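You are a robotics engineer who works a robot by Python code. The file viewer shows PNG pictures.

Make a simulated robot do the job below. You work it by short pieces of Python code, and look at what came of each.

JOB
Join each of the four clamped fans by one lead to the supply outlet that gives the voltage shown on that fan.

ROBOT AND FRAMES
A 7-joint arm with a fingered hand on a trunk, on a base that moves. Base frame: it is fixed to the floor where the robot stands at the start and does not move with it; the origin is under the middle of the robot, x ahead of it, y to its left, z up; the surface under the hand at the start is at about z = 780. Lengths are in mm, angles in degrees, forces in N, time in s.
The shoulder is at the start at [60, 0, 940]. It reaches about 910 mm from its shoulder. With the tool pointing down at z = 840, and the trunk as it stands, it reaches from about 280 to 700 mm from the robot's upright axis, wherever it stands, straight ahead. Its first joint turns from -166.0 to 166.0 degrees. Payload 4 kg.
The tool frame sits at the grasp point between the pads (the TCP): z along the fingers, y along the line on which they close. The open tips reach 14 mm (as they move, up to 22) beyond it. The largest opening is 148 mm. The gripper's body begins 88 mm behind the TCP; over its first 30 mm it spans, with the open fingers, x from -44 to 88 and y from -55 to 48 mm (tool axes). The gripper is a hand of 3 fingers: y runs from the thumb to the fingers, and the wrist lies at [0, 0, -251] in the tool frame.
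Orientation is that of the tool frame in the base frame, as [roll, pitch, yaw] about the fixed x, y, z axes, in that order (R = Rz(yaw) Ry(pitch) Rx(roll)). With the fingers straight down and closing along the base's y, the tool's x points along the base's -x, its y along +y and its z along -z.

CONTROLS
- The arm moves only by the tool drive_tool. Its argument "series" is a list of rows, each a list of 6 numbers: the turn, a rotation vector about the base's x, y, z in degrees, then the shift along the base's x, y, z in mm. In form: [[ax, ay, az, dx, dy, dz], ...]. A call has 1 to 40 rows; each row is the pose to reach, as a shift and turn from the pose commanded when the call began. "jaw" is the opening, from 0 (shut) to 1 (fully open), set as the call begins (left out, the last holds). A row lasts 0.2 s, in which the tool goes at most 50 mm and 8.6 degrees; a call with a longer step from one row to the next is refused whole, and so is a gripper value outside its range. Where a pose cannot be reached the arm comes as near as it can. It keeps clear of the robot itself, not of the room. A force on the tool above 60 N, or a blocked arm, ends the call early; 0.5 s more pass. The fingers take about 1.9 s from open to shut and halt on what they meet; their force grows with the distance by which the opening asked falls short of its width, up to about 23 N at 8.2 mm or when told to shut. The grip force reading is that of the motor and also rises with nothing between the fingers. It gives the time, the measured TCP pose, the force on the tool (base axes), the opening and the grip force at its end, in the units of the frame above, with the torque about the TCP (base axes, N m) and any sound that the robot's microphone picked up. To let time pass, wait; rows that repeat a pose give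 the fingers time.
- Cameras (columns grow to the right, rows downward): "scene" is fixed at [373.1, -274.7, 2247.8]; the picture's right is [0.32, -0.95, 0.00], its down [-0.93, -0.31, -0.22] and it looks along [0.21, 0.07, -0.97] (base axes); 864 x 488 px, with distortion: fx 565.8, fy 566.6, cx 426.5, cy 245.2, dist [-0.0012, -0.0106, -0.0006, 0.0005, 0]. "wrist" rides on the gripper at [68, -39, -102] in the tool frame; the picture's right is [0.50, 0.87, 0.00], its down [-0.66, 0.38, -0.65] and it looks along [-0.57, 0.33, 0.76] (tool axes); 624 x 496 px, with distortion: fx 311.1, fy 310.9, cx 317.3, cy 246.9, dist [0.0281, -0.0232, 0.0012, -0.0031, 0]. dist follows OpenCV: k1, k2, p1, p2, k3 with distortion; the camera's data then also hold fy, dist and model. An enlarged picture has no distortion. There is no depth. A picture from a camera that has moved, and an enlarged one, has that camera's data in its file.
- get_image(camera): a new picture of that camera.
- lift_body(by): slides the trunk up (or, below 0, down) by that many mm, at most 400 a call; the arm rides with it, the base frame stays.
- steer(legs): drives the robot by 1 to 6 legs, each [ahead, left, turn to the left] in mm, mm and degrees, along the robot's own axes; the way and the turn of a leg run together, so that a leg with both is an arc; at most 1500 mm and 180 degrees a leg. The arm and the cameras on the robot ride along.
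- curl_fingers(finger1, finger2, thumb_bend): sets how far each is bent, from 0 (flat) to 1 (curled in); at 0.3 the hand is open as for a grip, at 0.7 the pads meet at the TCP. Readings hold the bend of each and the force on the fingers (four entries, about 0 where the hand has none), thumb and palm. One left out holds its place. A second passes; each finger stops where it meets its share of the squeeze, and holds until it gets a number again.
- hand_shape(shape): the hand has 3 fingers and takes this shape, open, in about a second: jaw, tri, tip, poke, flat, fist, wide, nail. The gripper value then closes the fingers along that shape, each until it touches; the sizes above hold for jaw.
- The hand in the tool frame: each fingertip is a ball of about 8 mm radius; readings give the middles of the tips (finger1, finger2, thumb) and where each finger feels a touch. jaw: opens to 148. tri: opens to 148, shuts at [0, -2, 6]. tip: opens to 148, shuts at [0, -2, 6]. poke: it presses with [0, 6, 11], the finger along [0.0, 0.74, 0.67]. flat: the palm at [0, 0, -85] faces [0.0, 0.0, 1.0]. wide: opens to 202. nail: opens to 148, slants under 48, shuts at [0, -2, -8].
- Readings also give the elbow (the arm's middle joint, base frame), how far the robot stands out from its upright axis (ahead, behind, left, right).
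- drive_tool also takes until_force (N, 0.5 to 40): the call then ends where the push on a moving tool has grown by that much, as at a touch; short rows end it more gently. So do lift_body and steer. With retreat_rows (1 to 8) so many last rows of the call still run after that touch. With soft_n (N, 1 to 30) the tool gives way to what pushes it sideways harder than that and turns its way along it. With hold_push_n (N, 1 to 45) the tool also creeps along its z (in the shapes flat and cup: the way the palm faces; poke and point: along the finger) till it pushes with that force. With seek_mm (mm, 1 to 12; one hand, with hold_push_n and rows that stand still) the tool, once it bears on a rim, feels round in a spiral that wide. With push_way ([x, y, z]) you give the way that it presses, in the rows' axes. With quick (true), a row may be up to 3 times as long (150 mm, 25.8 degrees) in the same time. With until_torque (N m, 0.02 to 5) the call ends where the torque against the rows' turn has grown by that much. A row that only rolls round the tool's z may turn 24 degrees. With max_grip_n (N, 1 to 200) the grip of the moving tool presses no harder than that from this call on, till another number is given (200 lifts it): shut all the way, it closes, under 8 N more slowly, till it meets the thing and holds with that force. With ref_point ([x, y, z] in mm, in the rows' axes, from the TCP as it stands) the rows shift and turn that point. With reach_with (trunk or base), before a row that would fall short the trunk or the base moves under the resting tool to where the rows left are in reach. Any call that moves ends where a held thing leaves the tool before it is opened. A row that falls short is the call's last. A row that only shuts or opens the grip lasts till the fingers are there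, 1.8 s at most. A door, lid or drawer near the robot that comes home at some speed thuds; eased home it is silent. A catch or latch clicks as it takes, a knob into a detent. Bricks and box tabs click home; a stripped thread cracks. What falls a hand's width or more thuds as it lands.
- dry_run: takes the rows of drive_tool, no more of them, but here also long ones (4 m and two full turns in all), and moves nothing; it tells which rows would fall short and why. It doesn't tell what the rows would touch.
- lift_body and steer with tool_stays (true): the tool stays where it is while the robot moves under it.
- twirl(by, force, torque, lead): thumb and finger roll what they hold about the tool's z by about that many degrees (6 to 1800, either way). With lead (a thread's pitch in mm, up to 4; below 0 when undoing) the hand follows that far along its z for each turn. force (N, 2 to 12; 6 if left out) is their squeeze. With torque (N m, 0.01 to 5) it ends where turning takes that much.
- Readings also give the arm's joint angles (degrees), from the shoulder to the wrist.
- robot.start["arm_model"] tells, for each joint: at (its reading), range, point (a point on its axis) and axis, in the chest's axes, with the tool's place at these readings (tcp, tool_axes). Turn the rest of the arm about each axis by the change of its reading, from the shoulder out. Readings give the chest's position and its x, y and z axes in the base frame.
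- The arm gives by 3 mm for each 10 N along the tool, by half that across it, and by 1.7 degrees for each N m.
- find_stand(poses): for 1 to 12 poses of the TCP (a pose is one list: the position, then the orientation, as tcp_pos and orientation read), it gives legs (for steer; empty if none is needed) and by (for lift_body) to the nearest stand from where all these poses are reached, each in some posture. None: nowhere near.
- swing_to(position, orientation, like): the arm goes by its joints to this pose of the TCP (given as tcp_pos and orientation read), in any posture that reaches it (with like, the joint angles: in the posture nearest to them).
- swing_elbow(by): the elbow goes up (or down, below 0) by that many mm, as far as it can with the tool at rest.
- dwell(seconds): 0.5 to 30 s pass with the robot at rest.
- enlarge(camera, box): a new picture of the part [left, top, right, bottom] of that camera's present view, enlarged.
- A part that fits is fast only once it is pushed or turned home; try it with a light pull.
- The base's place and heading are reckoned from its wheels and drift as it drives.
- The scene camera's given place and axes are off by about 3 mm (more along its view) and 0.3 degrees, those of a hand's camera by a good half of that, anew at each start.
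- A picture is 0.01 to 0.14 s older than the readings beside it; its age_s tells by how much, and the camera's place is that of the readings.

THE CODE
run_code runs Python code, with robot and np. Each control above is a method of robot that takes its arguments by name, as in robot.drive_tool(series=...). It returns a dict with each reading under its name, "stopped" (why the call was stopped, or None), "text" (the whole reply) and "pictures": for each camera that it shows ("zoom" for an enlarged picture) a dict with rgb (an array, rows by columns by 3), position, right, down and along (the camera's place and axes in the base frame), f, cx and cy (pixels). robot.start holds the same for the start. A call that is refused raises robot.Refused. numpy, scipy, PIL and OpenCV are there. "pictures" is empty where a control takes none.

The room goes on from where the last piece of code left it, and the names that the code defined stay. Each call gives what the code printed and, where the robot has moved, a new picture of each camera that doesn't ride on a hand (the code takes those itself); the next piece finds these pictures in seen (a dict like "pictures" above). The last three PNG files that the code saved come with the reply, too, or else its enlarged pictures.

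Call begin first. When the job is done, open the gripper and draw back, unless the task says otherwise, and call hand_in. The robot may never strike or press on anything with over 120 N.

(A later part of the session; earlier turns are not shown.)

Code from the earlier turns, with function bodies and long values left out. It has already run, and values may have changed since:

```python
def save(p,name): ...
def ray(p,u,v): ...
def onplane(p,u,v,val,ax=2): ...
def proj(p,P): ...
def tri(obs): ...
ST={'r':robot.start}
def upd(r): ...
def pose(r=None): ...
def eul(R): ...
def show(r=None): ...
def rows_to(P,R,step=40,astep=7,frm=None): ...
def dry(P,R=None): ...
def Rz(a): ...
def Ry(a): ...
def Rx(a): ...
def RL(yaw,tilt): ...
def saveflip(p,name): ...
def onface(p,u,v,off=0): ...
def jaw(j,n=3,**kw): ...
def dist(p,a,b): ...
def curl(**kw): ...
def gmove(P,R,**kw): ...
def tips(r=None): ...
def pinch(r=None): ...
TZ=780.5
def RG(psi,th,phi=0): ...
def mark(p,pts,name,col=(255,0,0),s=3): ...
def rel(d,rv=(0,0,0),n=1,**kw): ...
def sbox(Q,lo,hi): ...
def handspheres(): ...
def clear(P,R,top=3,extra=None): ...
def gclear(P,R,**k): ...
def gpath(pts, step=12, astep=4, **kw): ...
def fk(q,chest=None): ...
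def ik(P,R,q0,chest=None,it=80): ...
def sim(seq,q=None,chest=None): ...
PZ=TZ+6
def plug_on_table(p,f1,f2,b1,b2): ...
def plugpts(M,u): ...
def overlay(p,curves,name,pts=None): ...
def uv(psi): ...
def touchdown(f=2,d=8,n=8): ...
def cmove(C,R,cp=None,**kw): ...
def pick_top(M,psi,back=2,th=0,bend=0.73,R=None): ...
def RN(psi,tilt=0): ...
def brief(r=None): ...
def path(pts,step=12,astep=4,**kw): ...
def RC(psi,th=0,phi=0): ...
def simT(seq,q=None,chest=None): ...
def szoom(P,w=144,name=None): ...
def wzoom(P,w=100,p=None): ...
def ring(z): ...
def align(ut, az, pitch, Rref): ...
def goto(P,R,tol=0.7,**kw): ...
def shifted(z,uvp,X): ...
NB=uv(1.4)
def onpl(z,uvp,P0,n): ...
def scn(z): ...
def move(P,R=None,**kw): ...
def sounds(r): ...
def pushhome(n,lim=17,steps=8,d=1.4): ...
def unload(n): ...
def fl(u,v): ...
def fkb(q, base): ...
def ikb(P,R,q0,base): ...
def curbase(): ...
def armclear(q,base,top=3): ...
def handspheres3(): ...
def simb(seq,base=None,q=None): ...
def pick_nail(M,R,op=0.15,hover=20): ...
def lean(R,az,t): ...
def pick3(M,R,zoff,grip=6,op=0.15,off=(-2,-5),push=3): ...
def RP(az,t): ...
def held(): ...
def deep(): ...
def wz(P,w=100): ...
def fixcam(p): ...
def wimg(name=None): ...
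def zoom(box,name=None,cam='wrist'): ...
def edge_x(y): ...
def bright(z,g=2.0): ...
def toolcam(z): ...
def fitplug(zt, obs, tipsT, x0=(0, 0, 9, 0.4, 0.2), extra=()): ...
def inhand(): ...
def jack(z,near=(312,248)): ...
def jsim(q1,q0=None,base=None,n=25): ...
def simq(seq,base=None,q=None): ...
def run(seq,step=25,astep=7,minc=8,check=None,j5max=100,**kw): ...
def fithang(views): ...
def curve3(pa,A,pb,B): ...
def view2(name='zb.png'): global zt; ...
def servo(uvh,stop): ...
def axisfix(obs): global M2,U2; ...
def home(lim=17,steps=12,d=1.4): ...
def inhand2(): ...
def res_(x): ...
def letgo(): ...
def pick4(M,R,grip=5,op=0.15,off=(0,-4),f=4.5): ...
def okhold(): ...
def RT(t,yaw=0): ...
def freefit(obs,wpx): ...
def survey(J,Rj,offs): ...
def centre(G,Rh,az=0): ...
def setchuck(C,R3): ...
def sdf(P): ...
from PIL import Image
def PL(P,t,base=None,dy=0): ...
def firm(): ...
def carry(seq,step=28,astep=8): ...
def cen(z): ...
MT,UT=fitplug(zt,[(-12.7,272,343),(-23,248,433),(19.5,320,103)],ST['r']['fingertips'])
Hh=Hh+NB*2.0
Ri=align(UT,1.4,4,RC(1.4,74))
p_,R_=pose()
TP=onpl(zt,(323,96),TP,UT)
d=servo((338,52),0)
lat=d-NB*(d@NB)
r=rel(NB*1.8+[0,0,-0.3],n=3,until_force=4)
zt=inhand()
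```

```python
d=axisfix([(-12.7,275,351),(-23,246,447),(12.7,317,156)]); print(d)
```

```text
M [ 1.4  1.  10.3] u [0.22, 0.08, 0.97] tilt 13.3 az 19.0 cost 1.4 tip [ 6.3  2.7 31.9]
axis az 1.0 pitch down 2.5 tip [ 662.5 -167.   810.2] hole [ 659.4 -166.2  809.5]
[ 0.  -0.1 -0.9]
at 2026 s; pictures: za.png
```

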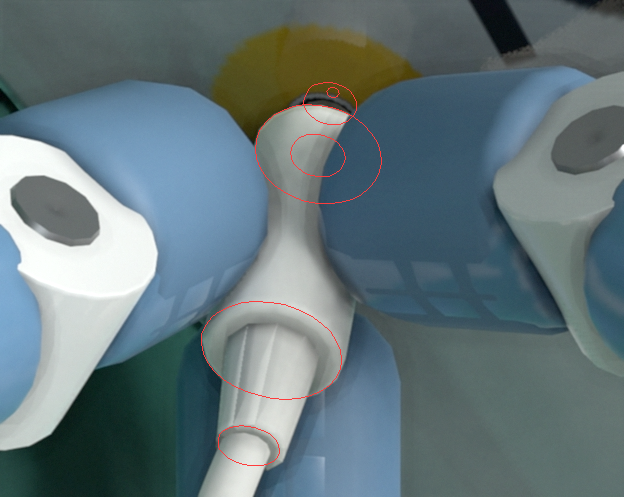

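```python
rel(d*0.6,n=1)
jaw(0,2,max_grip_n=11); jaw(0,3,max_grip_n=15); brief()
sn=home(lim=16,steps=12); print(sn); brief()
zt=inhand(); save(zt,'zb.png')
zs=szoom(np.array([640,-190,811.]),w=48,name='zs.png')
```

```text
[630.4, -167.0, 812.3] F [-4.8, 0.2, 0.6] w 12.9 tips [[9.3, 5.9, 3.6], [-9.8, 5.5, 3.5], [0.6, -10.3, 3.9]] ff [11.1, 13.4, 0.0, 0.0, 12.1, 0.0] touch [[4.9, 2.9, 5.2], [-6.2, 2.9, 4.5], [-0.1, -5.1, 4.3]] 
[630.3, -165.8, 812.8] [-6.93, -0.19, 1.18] [11.6, 13.9, 0.0, 0.0, 12.5, 0.0] [] None
[631.3, -165.8, 812.4] [-8.82, 0.27, 1.39] [12.6, 14.4, 0.0, 0.0, 12.8, 0.0] [] None
[631.8, -165.8, 811.7] [-10.47, -0.21, 1.42] [12.8, 14.9, 0.0, 0.1, 13.3, 0.1] [] None
[632.6, -166.4, 811.5] [-8.62, 0.05, 1.6] [12.2, 14.4, 0.0, 0.1, 13.0, 0.1] [] None
[635.0, -166.6, 813.4] [-8.69, -0.43, 1.51] [12.1, 14.7, 0.0, 0.0, 12.8, 0.0] ['heard: snap'] None
[636.9, -165.9, 812.9] [-10.14, -0.03, 0.19] [11.7, 14.9, 0.0, 0.0, 13.4, 0.0] [] None
[637.3, -165.8, 812.9] [-13.9, -0.96, 0.21] [12.3, 15.3, 0.0, 0.0, 13.4, 0.0] [] None
True
[637.3, -165.8, 812.9] F [-13.6, -0.1, -1.0] w 13.0 tips [[9.3, 5.9, 3.6], [-9.8, 5.5, 3.5], [0.6, -10.3, 3.9]] ff [12.3, 15.3, 0.0, 0.0, 13.4, 0.0] touch [[4.9, 4.1, 4.4], [-6.2, 2.7, 3.9], [-1.1, -6.3, 4.2]]
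at 2036 s; pictures: scene, zb.png, zs.png
```

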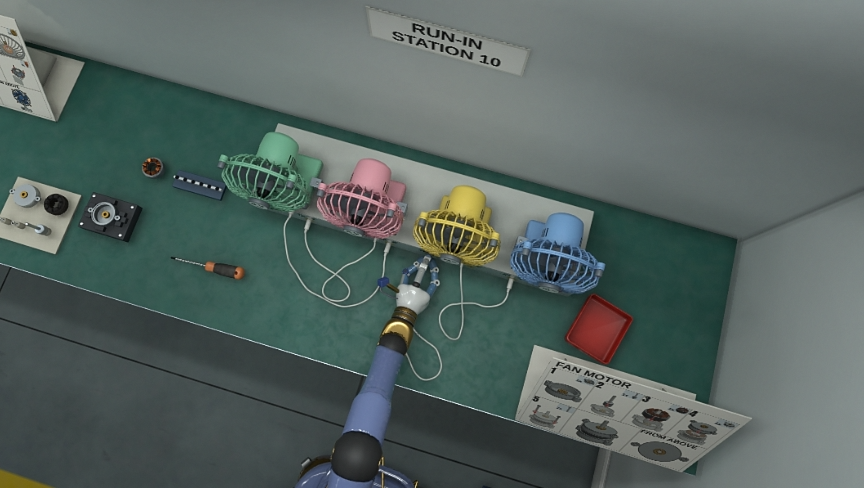

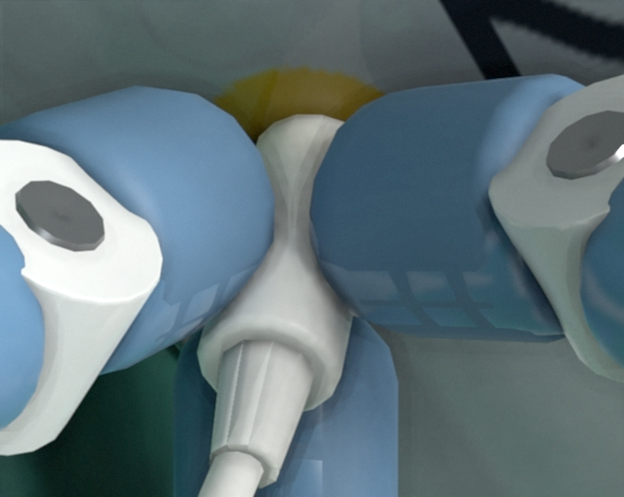

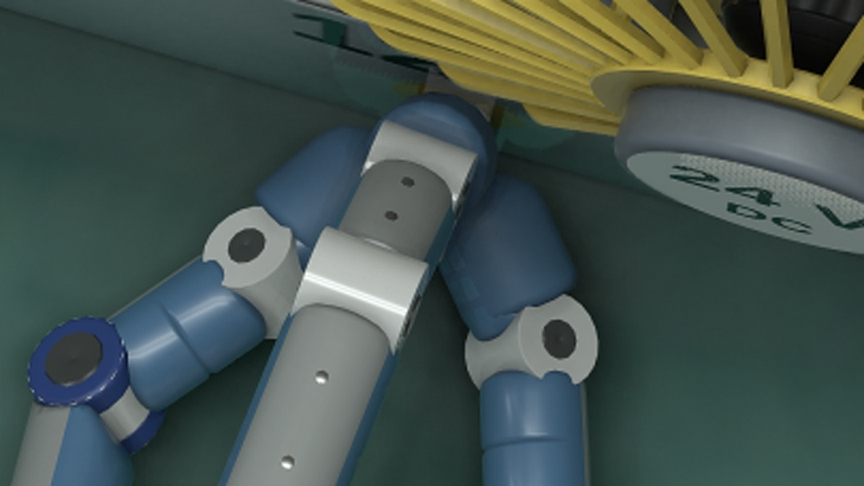

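```python
letgo(); jaw(0.25,2); wimg('w.png')
seq=[((510,-175,870),RC(0,72)),((460,-205,910),RC(-1,55)),((340,-210,950),RC(-1,10)),((280,-210,950),RN(-120))]
ok=run(seq,step=25,astep=7)
zs=szoom(np.array([640,-190,811.]),w=48,name='zs.png')
z=szoom(np.array([470,-250,785.]),w=200,name='sz.png')
```

```text
unloaded [-1.83, -0.5, -0.2]
[634.3, -165.1, 812.6] F [-1.0, -0.6, 0.7] w 15.0 tips [[10.5, 6.5, 5.3], [-12.1, 6.9, 5.3], [-0.2, -12.9, 4.8]] ff [0.4, 0.7, 0.0, 0.0, 0.5, 0.2] touch [[5.2, 3.5, 6.0], [-5.9, 3.2, 4.3], [-1.4, -5.3, 4.2]] 
[593.8, -167.5, 812.3] F [-0.5, 0.2, -0.3] w 28.5 tips [[18.7, 10.5, 5.6], [-19.4, 10.7, 5.7], [0.4, -22.1, 6.2]] ff [0.0, 0.0, 0.1, 0.0, 0.0, 0.0] touch None 
[554.6, -169.2, 820.0] F [0.9, 0.0, 0.5] w 28.5 tips [[18.7, 10.5, 5.6], [-19.4, 10.7, 5.7], [0.4, -22.1, 6.2]] ff [0.0, 0.1, 0.0, 0.0, 0.1, 0.0] touch None 
[507.8, -173.4, 871.7] [-2.5, 46.1, 3.3, 113.6, 5.7, -51.6, 55.3] [0.0, 0.0, 0.0, 0.0, 0.1, 0.1] 
[460.7, -207.2, 907.4] [0.8, 29.3, 2.6, 118.8, 6.0, -23.1, 54.6] [0.0, 0.0, 0.0, 0.0, 0.0, 0.1] 
[342.3, -207.8, 951.3] [-11.2, 19.6, -12.7, 102.6, 5.7, 48.1, 56.5] [0.0, 0.1, 0.0, 0.0, 0.0, 0.0] 
[278.0, -209.2, 947.9] [-6.8, 16.5, -7.4, 106.4, 2.2, 57.4, 27.6] [0.1, 0.1, 0.1, 0.0, 0.1, 0.1]
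at 2053 s; pictures: scene, w.png, zs.png, sz.png
```

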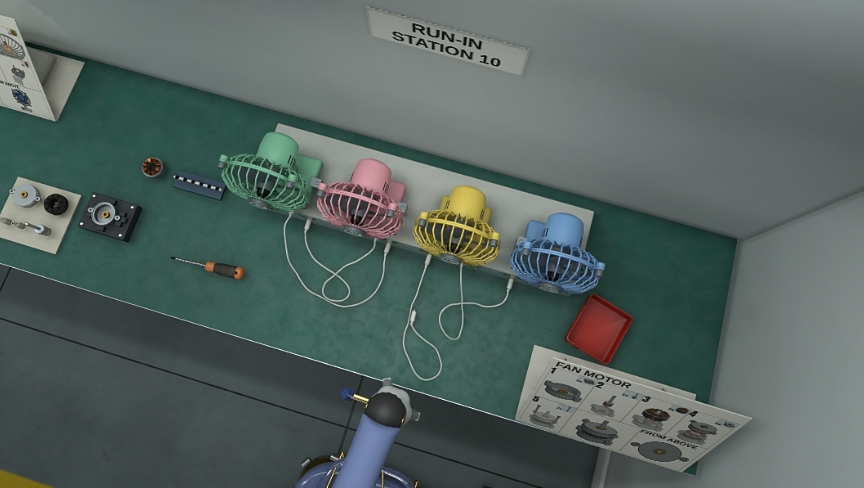

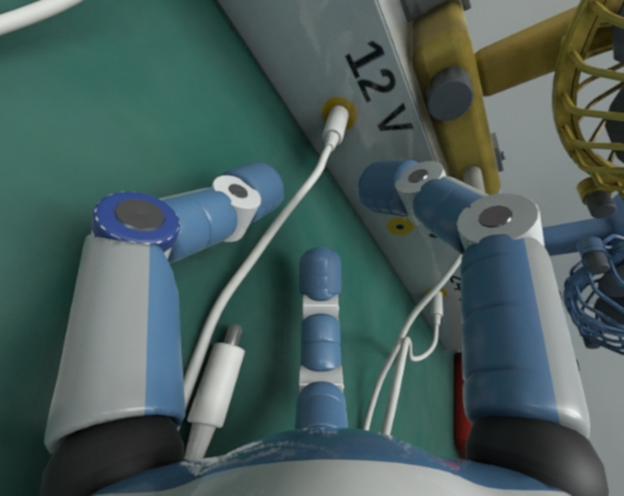

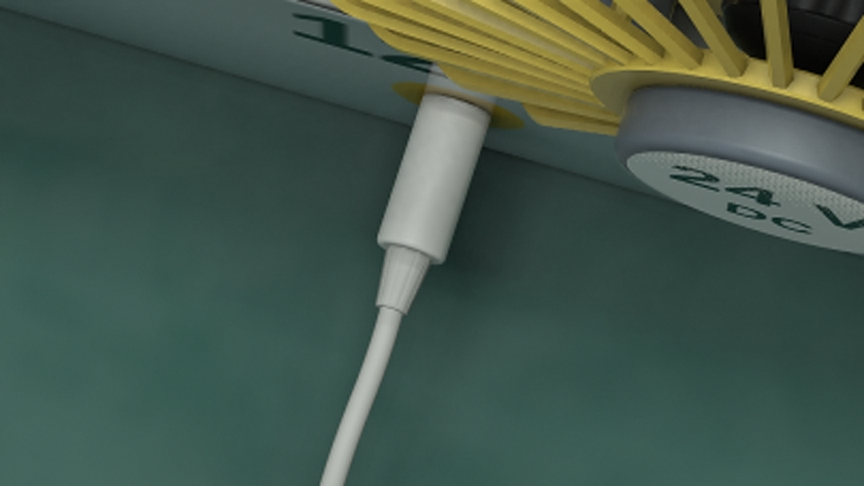

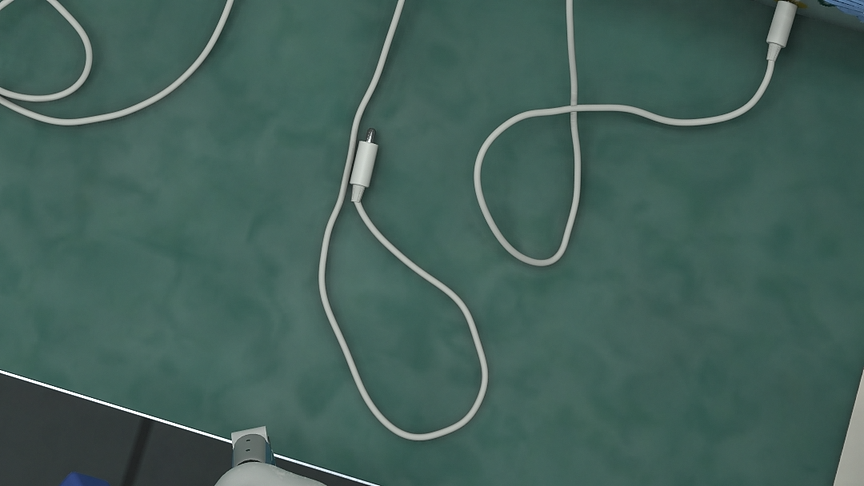

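```python
Jb=np.array([674.,-476,872]); Rb=RC(-12,84)@Rz(10)
jaw(0.15,1)
inb=[((340,-215,950),RC(-1,10)),((460,-225,910),RC(-3,55)),((500,-260,895),RC(-8,76)),((535,-400,885),RC(-16,84)@Rz(10)),(Jb+[-110,30,5],Rb)]
print('\n'.join(simq(inb+[(Jb+[-70,15,0],Rb),(Jb+[-25,0,0],Rb)])[4]))
```

```text
[ 340. -215.  950.] q [-10.3  19.6 -12.6 103.1   5.9  47.9  55.5] err 0.0 (169, 'table', 'f150') (208, 'rack', 'chest')
[ 460. -225.  910.] q [  5.4  29.2   6.2 119.2   9.1 -23.6  50.6] err 0.0 (116, 'table', 'f150') (208, 'rack', 'chest')
[ 500. -260.  895.] q [  6.8  44.3   5.8 116.8   6.5 -57.4  53.6] err 0.0 (89, 'table', 'f150') (147, 'table', 'fore')
[ 535. -400.  885.] q [ 18.6  55.1   4.6 102.6  -0.4 -61.6  66.4] err 0.0 (66, 'table', 'f150') (95, 'table', 'fore')
[ 564. -446.  877.] q [ 23.7  60.2   3.4  91.1 -12.6 -55.3  73.1] err 0.0 (41, 'sign', 'body') (83, 'sign', 'fore')
[ 604. -461.  872.] q [ 23.4  65.6   3.6  78.6 -13.7 -48.4  74.8] err 0.0 (39, 'sign', 'wrist') (54, 'sign', 'fore')
[ 649. -476.  872.] q [ 22.9  72.6   4.   62.2 -15.9 -39.   77.6] err 0.0 (12, 'cage', 'f30') (35, 'sign', 'fore')
at 2054 s; pictures: scene
```

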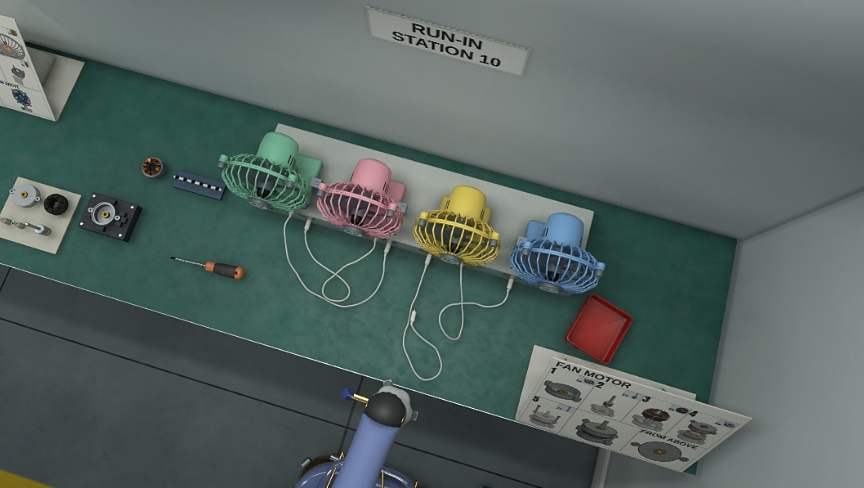

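```python
ok=run(inb,step=24,astep=7)
if ok: JB=survey(Jb,Rb,[[-110,30,5],[-72,12,-8],[-80,55,0],[-75,-5,-12]])
wimg('w2.png')
```

```text
[340.5, -217.8, 951.1] [-9.9, 19.6, -12.6, 102.5, 6.1, 48.3, 55.2] [0.1, 0.0, 0.1, 0.1, 0.0, 0.1] 
[459.8, -224.6, 909.9] [3.9, 28.9, 4.5, 119.1, 8.6, -23.1, 51.6] [0.1, 0.0, 0.1, 0.0, 0.0, 0.0] 
[500.9, -259.3, 897.7] [3.6, 43.8, 2.2, 116.5, 7.0, -56.6, 56.0] [0.1, 0.1, 0.1, 0.1, 0.0, 0.1] 
[536.4, -400.5, 883.1] [16.5, 55.3, 1.5, 102.0, -0.5, -61.6, 68.7] [0.1, 0.1, 0.0, 0.2, 0.0, 0.0] 
[562.7, -445.3, 877.3] [21.9, 60.0, 0.8, 91.3, -12.2, -55.7, 75.2] [0.0, 0.1, 0.0, 0.0, 0.0, 0.0] 
[565.4, -445.1, 876.1] [21.8, 60.2, 0.9, 90.9, -12.1, -55.5, 75.2] [0.0, 0.0, 0.0, 0.0, 0.1, 0.0] 
((304.6246032714844, 209.0828094482422), (46.53770065307617, 53.16855239868164), 69.56868743896484)
[599.4, -464.8, 864.3] [22.4, 66.3, 1.2, 78.4, -13.8, -49.3, 77.0] [0.0, 0.0, 0.0, 0.0, 0.1, 0.0] 
((313.294677734375, 195.8051300048828), (56.50572204589844, 64.93758392333984), 69.93213653564453)
[593.1, -422.7, 873.1] [18.1, 62.6, 0.6, 85.4, -8.0, -52.2, 73.7] [0.0, 0.0, 0.1, 0.0, 0.0, 0.0] 
((310.4484558105469, 187.9354705810547), (40.304237365722656, 54.61994171142578), 72.3380126953125)
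[597.9, -481.1, 858.9] [23.5, 67.4, 0.2, 77.1, -15.9, -49.4, 79.1] [0.1, 0.1, 0.1, 0.0, 0.0, 0.0] 
((306.662841796875, 203.6601104736328), (65.79959869384766, 69.46484375), 54.69151306152344)
[ 686.5 -478.6  871.2] [0.8, 0.4, 0.9, 0.4]
at 2067 s; pictures: scene, w.png, zb.png, w2.png
```

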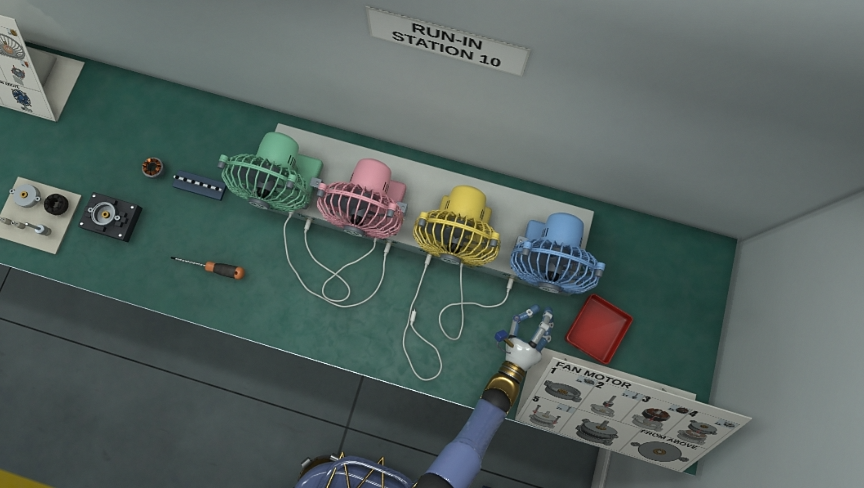

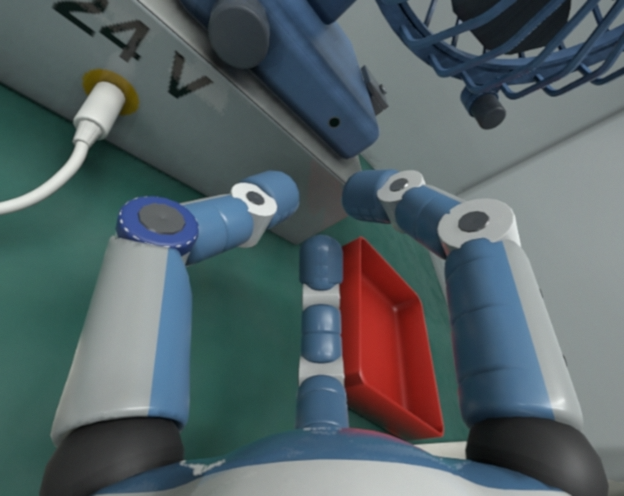

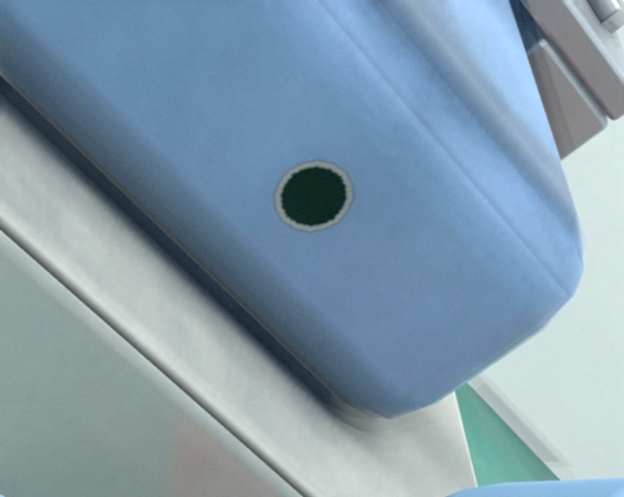

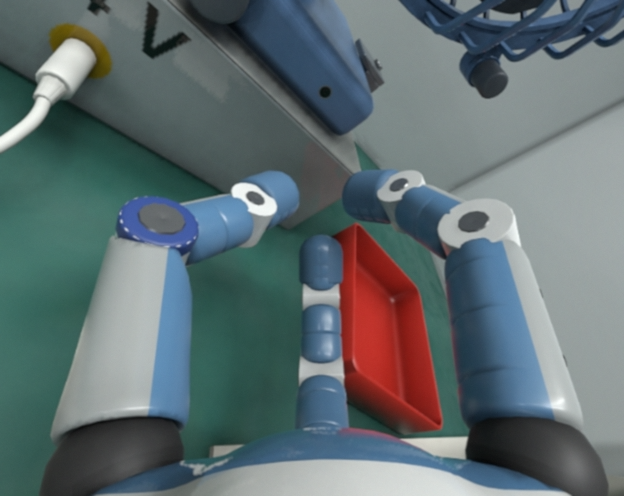

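```python
w2=wimg(); H24=onplane(w2,80,52,809.5); print(H24, np.degrees(np.arctan2(H24[0]-657.4,-166.3-H24[1])))
print([onplane(w2,u,v,857) for u,v in ((237,22),(330,130))],[onplane(w2,u,v,849) for u,v in ((182,2),(318,135))])
sz=scn(z); M0=onplane(sz,364,164,PZ)+[-10,22,0]; print(M0)
back=[(Jb+[-110,30,5],Rb)]+inb[3::-1]+[((330,-200,930),RN(-160))]
ok=run(back,step=26,astep=7)
r=upd(robot.hand_shape(shape='nail')); jaw(0.14,1,max_grip_n=200)
print('\n'.join(simq([(M0+[0,0,55],RN(-175))])[4]))
ok=run([(M0+[-5,0,55],RN(-175))],step=22); upd(robot.dwell(seconds=0.5)); z=wzoom(M0,w=190); save(z,'z.png')
```

```text
[ 666.3 -386.2  809.5] 2.3156226313078347
[array([ 698.8, -427.7,  857. ]), array([ 689.9, -500.7,  857. ])] [array([ 687. , -405.4,  849. ]), array([ 690.1, -498.4,  849. ])]
[ 491.8 -178.1  786.5]
[562.0, -447.1, 878.0] [21.8, 59.6, 0.8, 91.3, -12.1, -55.3, 75.3] [0.0, 0.0, 0.1, 0.0, 0.0, 0.0] 
[534.9, -397.9, 885.4] [16.4, 54.6, 2.1, 102.4, 0.5, -60.6, 68.0] [0.0, 0.0, 0.0, 0.0, 0.0, 0.0] 
[501.2, -259.0, 895.0] [4.1, 44.3, 2.7, 116.5, 6.3, -57.2, 56.1] [0.0, 0.0, 0.0, 0.0, 0.0, 0.1] 
[459.7, -225.7, 910.2] [4.0, 29.1, 4.0, 119.1, 6.0, -23.5, 53.9] [0.0, 0.0, 0.0, 0.0, 0.1, 0.0] 
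[339.2, -215.7, 948.8] [-9.7, 19.6, -12.1, 102.9, 5.3, 48.0, 56.0] [0.0, 0.0, 0.1, 0.0, 0.1, 0.1] 
[331.0, -198.6, 929.3] [-11.4, 26.3, -12.9, 95.9, 7.0, 58.5, 65.6] [0.0, 0.1, 0.0, 0.0, 0.0, 0.0] 
[ 491.8 -178.1  841.5] q [ -8.6  63.1 -13.7  45.   12.7  73.   82.8] err 0.0 (48, 'cage', 'cam') (95, 'cage', 'fore')
[486.8, -178.4, 842.9] [-8.6, 61.6, -13.6, 47.9, 12.9, 71.7, 82.1] [0.0, 0.0, 0.1, 0.0, 0.0, 0.1]
at 2081 s; pictures: scene, z.png
```

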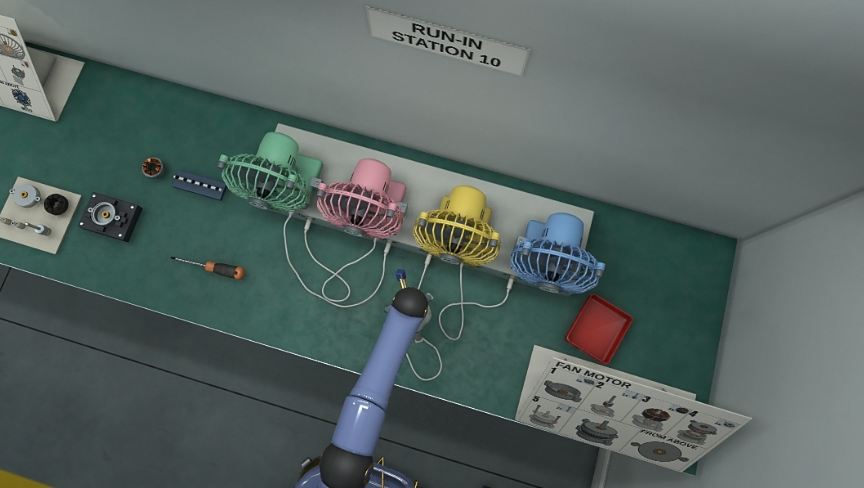

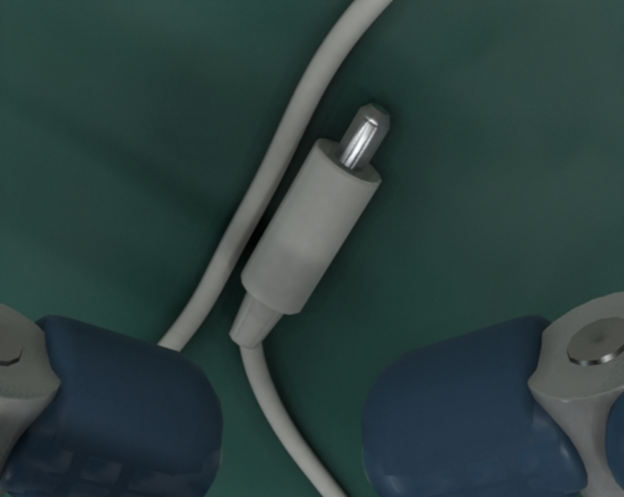

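```python
M,psi=plug_on_table(z,(242,276),(305,311),(317,142),(382,180))
R=RN(psi); jaw(0.085,2); brief()
T=M-R@np.array([0,-3.3,0]); 
goto(np.r_[T[:2],802],R,step=8,until_force=4)
z1=zoom([230,150,430,310])
rel([0,0,-15],n=8,until_force=1.5); brief()
rel([-14,-30,0],n=8,until_force=4); brief()
z2=zoom([230,150,430,310]); Image.fromarray(np.hstack([z1['rgb'],z2['rgb']])).save('g.png')
jaw(0.14,2); rel([0,0,52],n=5); upd(robot.dwell(seconds=0.5))
z=wzoom(M+[-14,-30,0],w=190); save(z,'z.png')
```

```text
mid [ 493.9 -176.4  786.5] psi -172.6 len 25.4
[487.0, -178.5, 843.1] F [-0.1, 1.2, -0.1] w 11.9 tips [[12.3, 7.3, -7.8], [-12.3, 6.7, -7.3], [-0.4, -14.1, -7.7]] ff [0.0, 0.0, 0.0, 0.0, 0.0, 0.0] touch None 
[495.5, -180.3, 792.1] F [0.3, -1.1, 0.7] w 12.2 tips [[12.3, 7.3, -7.8], [-12.3, 6.7, -7.3], [-0.4, -14.1, -7.7]] ff [0.3, 0.3, 0.1, 0.1, 0.0, 0.0] touch [None, [-9.4, 0.9, -0.1], None] STOP:stopped in row 8: the force on the tool changed by as much as was asked; the commanded pose now lies on the row's line, as far along as the tool got
[480.9, -208.6, 789.7] F [-0.2, 0.2, -0.1] w 12.3 tips [[12.3, 7.3, -7.8], [-12.3, 6.7, -7.3], [-0.4, -14.1, -7.7]] ff [0.1, 0.0, 0.0, 0.0, 0.1, 0.0] touch None
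at 2093 s; pictures: scene, g.png, z.png
```

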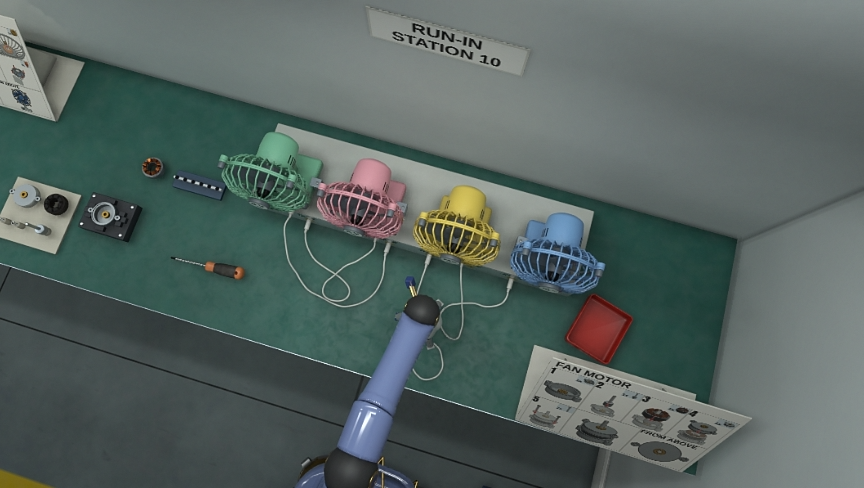

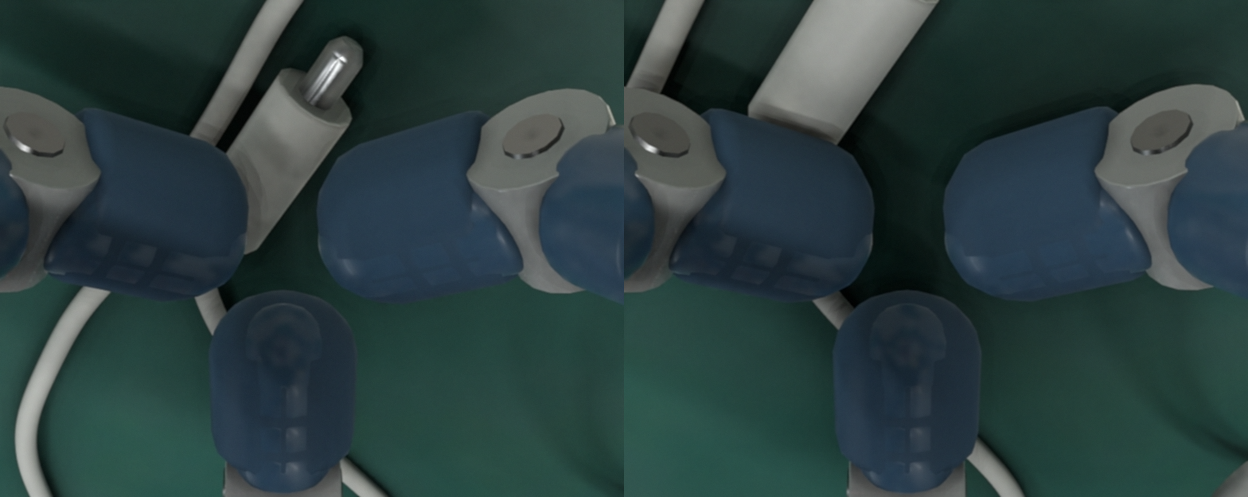

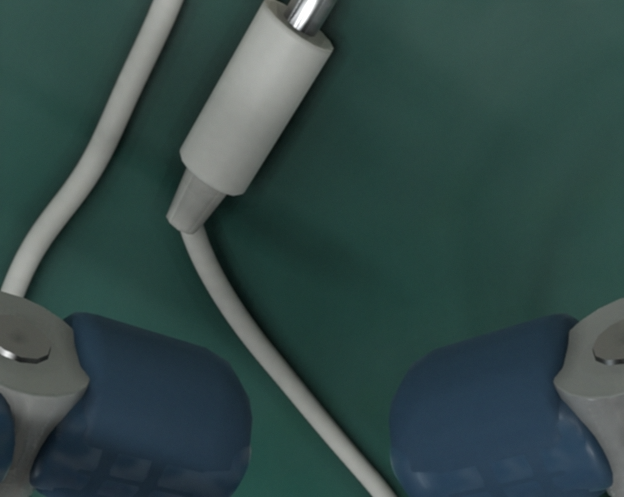

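```python
M,psi=plug_on_table(z,(180,160),(243,192),(264,5),(334,46))
print(onplane(z,125,90,TZ+2.3))
R=RN(psi); jaw(0.12,2); brief()
T=M-R@np.array([1.0,-3.6,0]); 
goto(np.r_[T[:2],802],R,step=8,until_force=4)
z1=zoom([230,150,430,310])
rel([0,0,-19],n=10,until_force=2.5); brief()
rel(R@np.array([0,22,0]),n=7,until_force=4); brief()
z2=zoom([230,150,430,310]); Image.fromarray(np.hstack([z1['rgb'],z2['rgb']])).save('g.png')
rel(R@np.array([0,-2,0])+[0,0,55],n=5); jaw(0.145,1); upd(robot.dwell(seconds=0.5))
z=wzoom(M+R@np.array([0,20,0]),w=190); save(z,'z.png')
```

```text
mid [ 493.5 -185.4  786.5] psi -175.3 len 26.3
[ 482.2 -168.9  782.8]
[480.1, -209.4, 843.0] F [-0.9, 0.0, -0.1] w 18.0 tips [[14.6, 7.4, -8.1], [-15.1, 7.2, -7.8], [0.2, -17.2, -8.0]] ff [0.0, 0.0, 0.1, 0.0, 0.1, 0.0] touch None 
[491.2, -187.3, 783.1] F [-0.2, -0.4, 0.3] w 18.2 tips [[14.6, 7.4, -8.1], [-15.1, 7.2, -7.8], [0.2, -17.2, -8.0]] ff [0.1, 0.0, 0.1, 0.0, 0.0, 0.1] touch None 
[494.3, -211.2, 781.9] F [0.5, 0.8, -0.2] w 17.7 tips [[14.6, 7.4, -8.1], [-15.1, 7.2, -7.8], [0.2, -17.2, -8.0]] ff [0.1, 0.0, 0.1, 0.0, 0.4, 0.0] touch [None, None, [-1.2, -9.8, -6.1]]
at 2102 s; pictures: scene, g.png, z.png
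```

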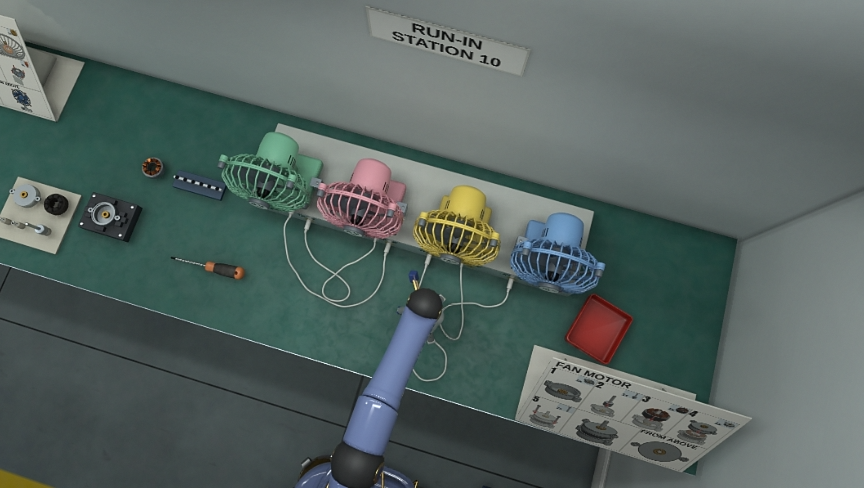

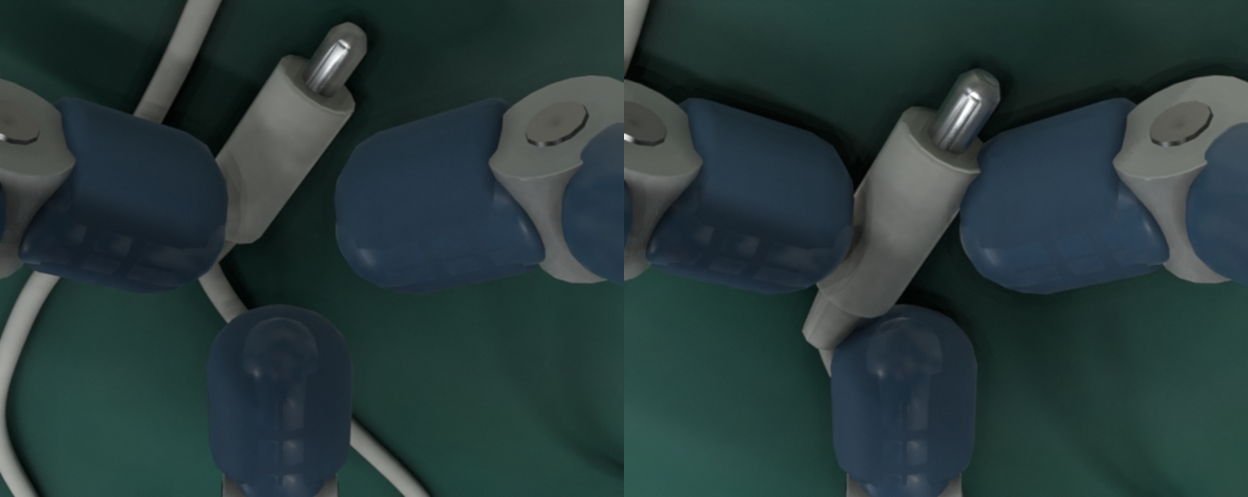

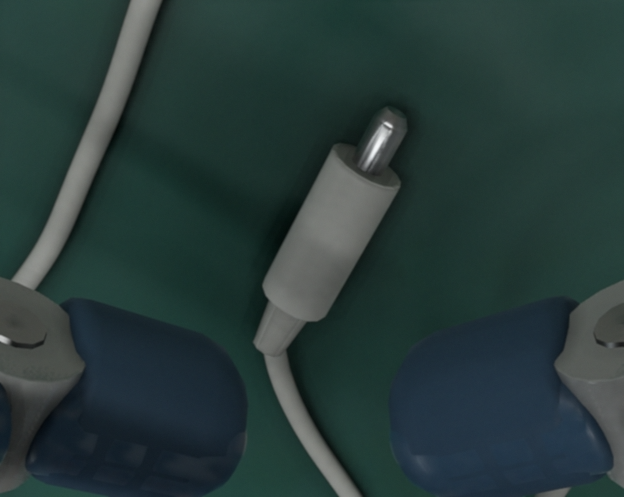

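```python
M,psi=plug_on_table(z,(263,284),(326,317),(334,146),(401,182))
seq=[(M+[-10,0,70],RN(psi)),((410,-235,900),RN(-130)),((300,-225,900),RN(-65)),((232,-195,850),RN(-15)),((228,-185,730),RN(-5)),((240,-180,650),RN(0))]
print('\n'.join(simq(seq)[4]))
ok=pick4(M,RN(psi),op=0.135,off=(1.5,-4),f=3.5); print(ok,deep())
```

```text
mid [ 498.6 -206.5  786.5] psi -170.6 len 25.9
[ 488.6 -206.5  856.5] q [ -6.   61.  -13.1  46.4  11.9  73.6  76. ] err 0.0 (49, 'cage', 'cam') (99, 'cage', 'fore')
[ 410. -235.  900.] q [-1.6 40.9 -5.9 75.8  4.3 63.4 34.5] err 0.0 (61, 'cage', 'cam') (109, 'cage', 'fore')
[ 300. -225.  900.] q [  8.2  23.9   8.5 105.4  -4.4  51.1 -23.4] err 0.0 (121, 'table', 'f150') (194, 'cage', 'fore')
[ 232. -195.  850.] q [ 14.   21.1  19.3 122.7 -11.2  37.9 -62.8] err 0.0 (89, 'table', 'f150') (207, 'rack', 'chest')
[ 228. -185.  730.] q [  6.3  38.4  12.3 124.  -23.   19.7 -60.6] err 0.0 (28, 'table', 'f150') (181, 'table', 'fore')
[ 240. -180.  650.] q [  1.2  52.1   7.  117.4 -27.6  12.  -60.5] err 0.0 (25, 'table', 'f150') (104, 'table', 'fore')
[499.3, -210.7, 779.6] F [0.4, 0.1, 1.0] w 20.4 tips [[15.6, 9.2, -7.9], [-15.7, 9.8, -7.5], [-0.9, -18.1, -8.3]] ff [0.3, 0.7, 0.1, 0.1, 0.4, 0.0] touch [None, [-13.9, 10.2, -0.3], [0.0, -14.8, -1.4]] STOP:stopped in row 8: the force on the tool changed by as much as was asked; the commanded pose now lies on the row's line, as far along as the tool got
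[497.8, -209.5, 779.1] F [0.7, 0.1, 2.4] w 16.2 tips [[12.3, 7.4, -9.8], [-13.2, 8.9, -8.3], [0.3, -15.0, -9.2]] ff [1.6, 3.5, 0.0, 0.0, 6.1, 0.0] touch [[11.0, 1.1, -8.2], [-9.3, 3.2, -6.7], [0.6, -12.0, -4.7]] 
[498.7, -209.5, 791.2] F [-0.8, -0.1, 0.1] w 14.9 tips [[12.1, 6.9, -8.7], [-13.2, 8.9, -8.3], [-0.6, -16.1, -7.7]] ff [1.6, 3.0, 0.0, 0.0, 4.1, 0.1] touch [[11.0, 0.8, -7.6], [-9.7, 2.7, -8.1], [1.0, -9.9, -7.3]] 
True True
at 2111 s; pictures: scene, g.png
```

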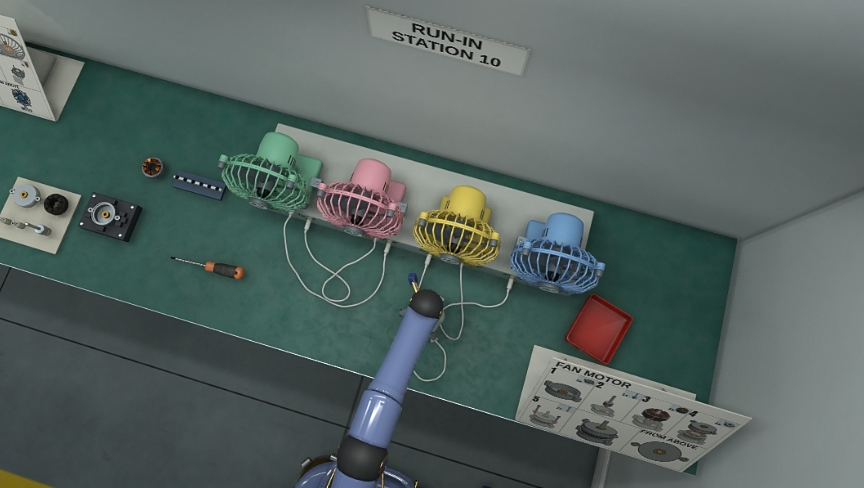

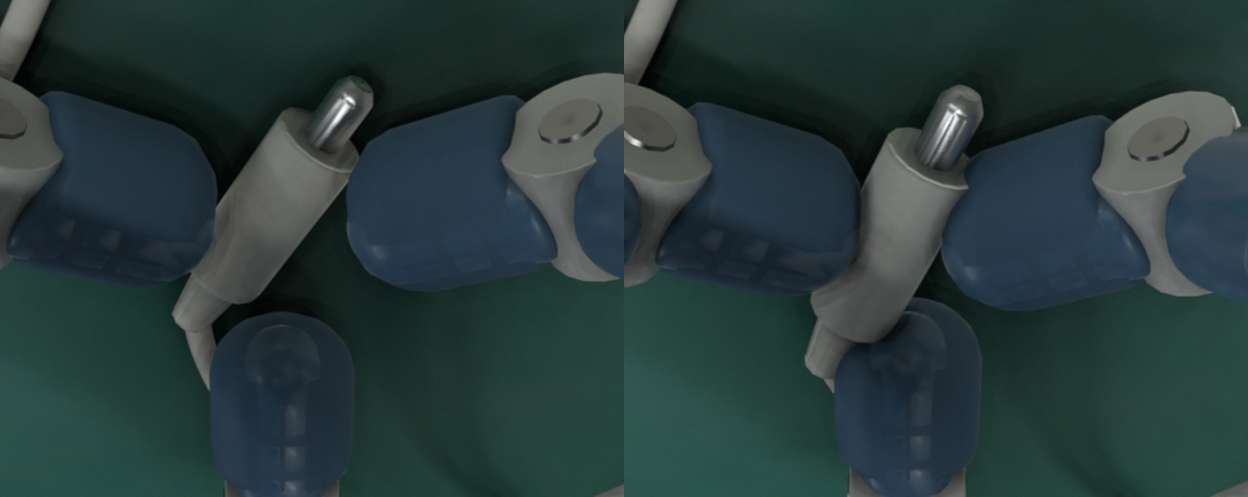

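```python
seq=[(M+[-10,0,70],RN(psi)),((410,-235,900),RN(-130)),((300,-225,900),RN(-65)),((225,-195,850),RN(-15)),((218,-185,730),RN(-5)),((230,-180,640),RN(0))]
ok=carry(seq,step=18,astep=7); print(ST['r']['wrist_force'])
wimg('w0.png'); z=szoom(np.array([430,-220,785.]),w=220,name='sz.png')
```

```text
[488.9, -208.1, 853.2] [-5.6, 60.9, -12.7, 47.0, 12.0, 73.0, 75.5] [1.8, 3.3, 0.0, 0.1, 4.8, 0.1] [[10.7, 1.0, -6.5], [-9.9, 4.0, -8.4], [1.7, -10.0, -6.9]]
[407.1, -233.9, 901.1] [-1.8, 40.2, -5.9, 77.0, 4.0, 62.7, 35.1] [1.7, 3.2, 0.1, 0.0, 4.6, 0.1] [[11.7, 1.9, -7.0], [-9.1, 3.2, -7.6], [0.8, -10.0, -7.1]]
[302.8, -223.5, 901.2] [8.4, 24.3, 8.6, 104.4, -4.3, 52.0, -23.6] [2.0, 3.1, 0.0, 0.0, 4.0, 0.0] [[9.9, -0.9, -5.1], [-8.0, 3.0, -8.0], [0.5, -9.9, -7.1]]
[224.5, -195.1, 848.9] [14.4, 20.1, 19.2, 124.3, -10.8, 36.8, -63.3] [2.0, 3.1, 0.1, 0.0, 4.0, 0.1] [[8.1, 0.4, -5.0], [-8.4, 3.6, -7.6], [1.6, -10.6, -7.4]]
[216.4, -186.2, 730.6] [6.9, 37.5, 12.1, 126.2, -22.8, 18.3, -61.1] [1.9, 3.3, 0.1, 0.0, 3.9, 0.0] [[8.8, 0.1, -5.2], [-7.6, 3.1, -8.6], [1.7, -10.4, -7.1]]
[230.8, -179.0, 641.0] [-0.2, 53.0, 5.5, 118.7, -27.9, 9.6, -59.7] [2.0, 3.3, 0.0, 0.0, 4.0, 0.0] [[8.9, 0.3, -4.8], [-8.0, 2.9, -8.2], [0.3, -10.3, -6.9]]
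[0.3, 0.4, 1.0]
at 2122 s; pictures: scene, w0.png, sz.png
```

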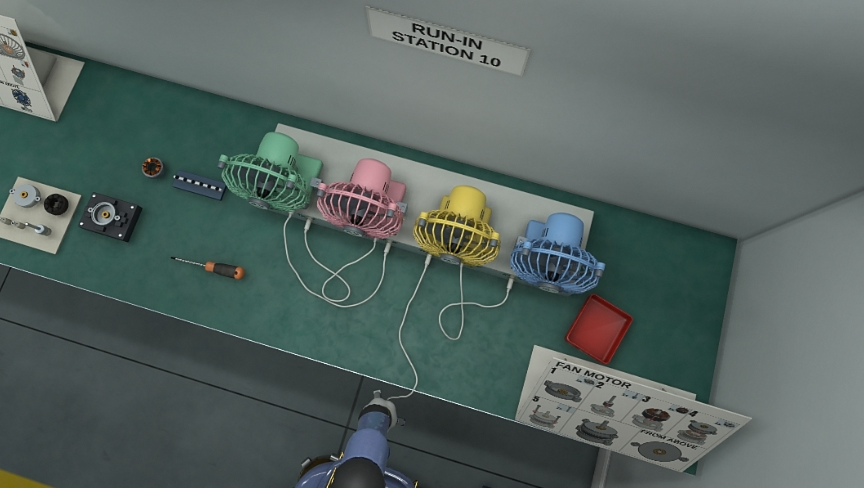

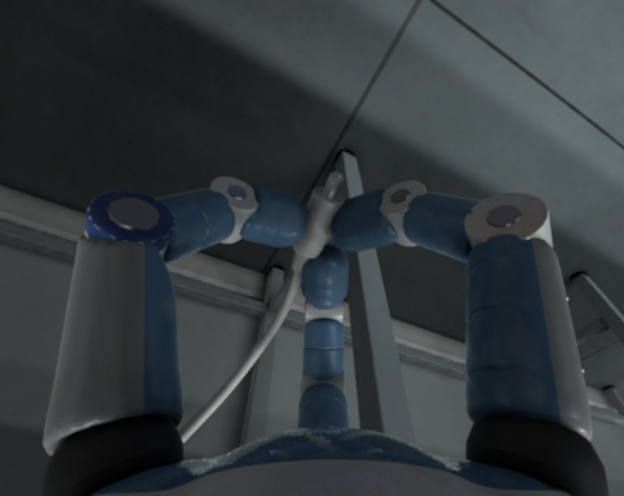

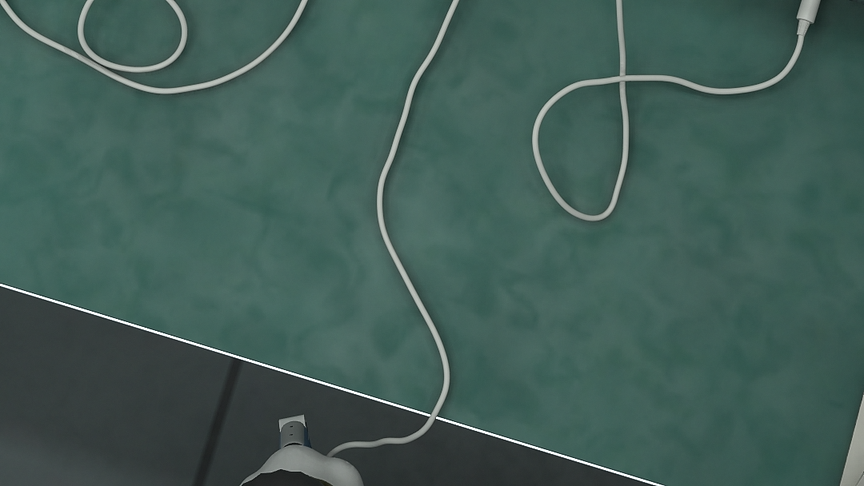

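```python
move((236,-205,595),RN(-5),quiet=True,step=8,until_force=2.0); brief()
jaw(0.3,4,max_grip_n=200); print(sounds(ST['r'])); upd(robot.dwell(seconds=0.5)); wimg('w0.png')
ok=run([((185,-205,620),RN(-5))],step=15)
r=upd(robot.hand_shape(shape='tri')); jaw(0.28,1,max_grip_n=200)
seq=[((205,-200,690),RC(180,-16))]
ok=run(seq,step=15,astep=5); upd(robot.dwell(seconds=1.0)); p1=wimg('w1.png')
z=szoom(np.array([430,-220,785.]),w=220,name='sz.png')
```

```text
[236.4, -205.6, 593.9] F [1.3, -0.5, 0.6] w 15.2 tips [[10.9, 7.3, -10.4], [-9.2, 8.3, -11.1], [0.2, -14.5, -8.9]] ff [2.7, 3.6, 0.0, 0.1, 5.5, 0.0] touch [[7.4, -0.1, -3.4], [-8.4, 3.3, -8.7], [1.4, -9.6, -7.0]] 
[]
[186.5, -205.7, 618.9] [-1.8, 55.1, -0.9, 126.2, -27.0, -1.9, -57.0] [0.0, 0.0, 0.0, 0.1, 0.0, 0.0] 
[202.8, -200.2, 690.7] [-24.3, 45.2, -22.1, 140.2, -33.3, -23.1, -77.1] [0.0, 0.0, 0.0, 0.0, 0.0, 0.1]
at 2136 s; pictures: scene, w0.png, w1.png, sz.png
```

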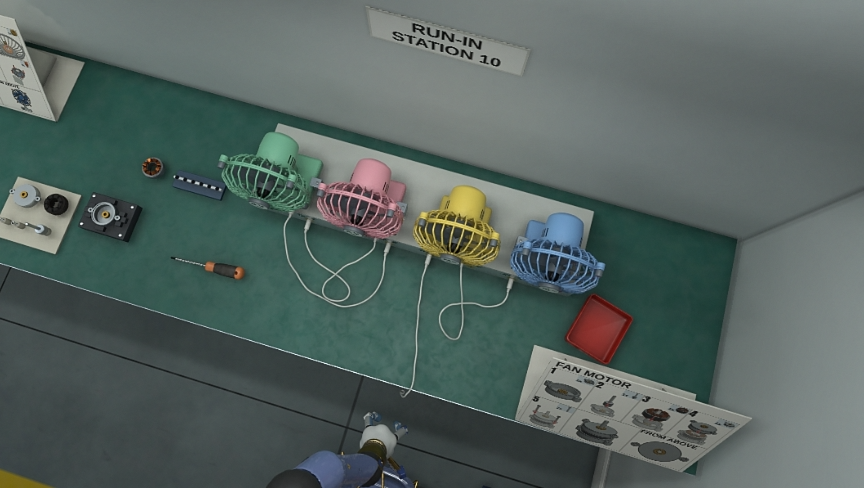

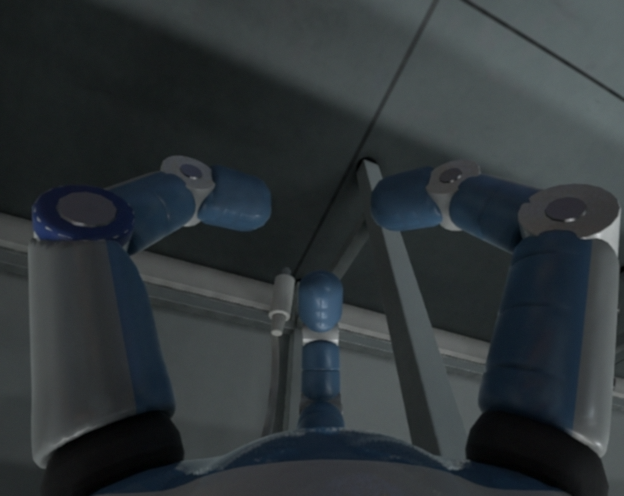

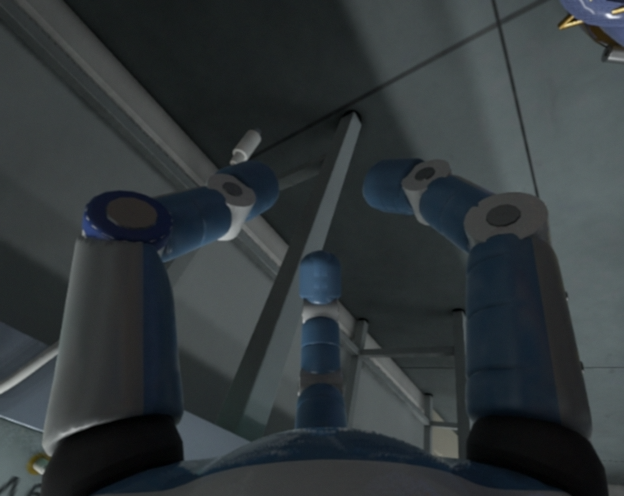

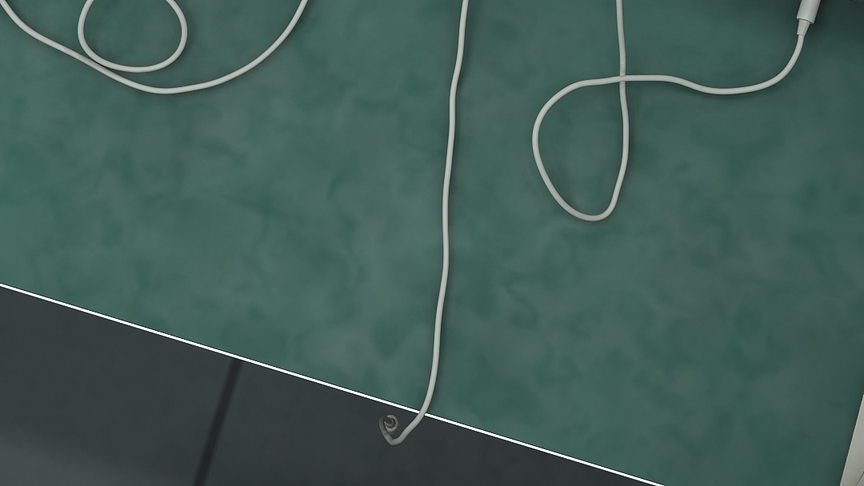

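```python
Mh=onplane(p1,246,146,572); print(Mh)
Rh=RC(180,-29)
ok=run([(Mh+[-80,35,50],Rh)],step=15); print(ST['r']['elbow'])
r=upd(robot.swing_elbow(by=50)); print(r['joint angles'],r['elbow'],r['stopped'])
upd(robot.dwell(seconds=4)); pc=wimg('w.png'); za=bright(wzoom(Mh,w=124,p=pc)); save(za,'za.png')
```

```text
[ 303.3 -208.7  572. ]
[224.2, -174.3, 622.6] [-35.9, 66.7, -23.3, 136.7, -9.4, -48.0, -81.6] [0.0, 0.0, 0.0, 0.0, 0.0, 0.0] 
[128.7, -32.5, 1133.4]
[-25.3, 63.5, -14.2, 136.7, -3.2, -47.0, -95.9] [148.0, -84.3, 1152.9] None
at 2142 s; pictures: scene, w.png, za.png
```

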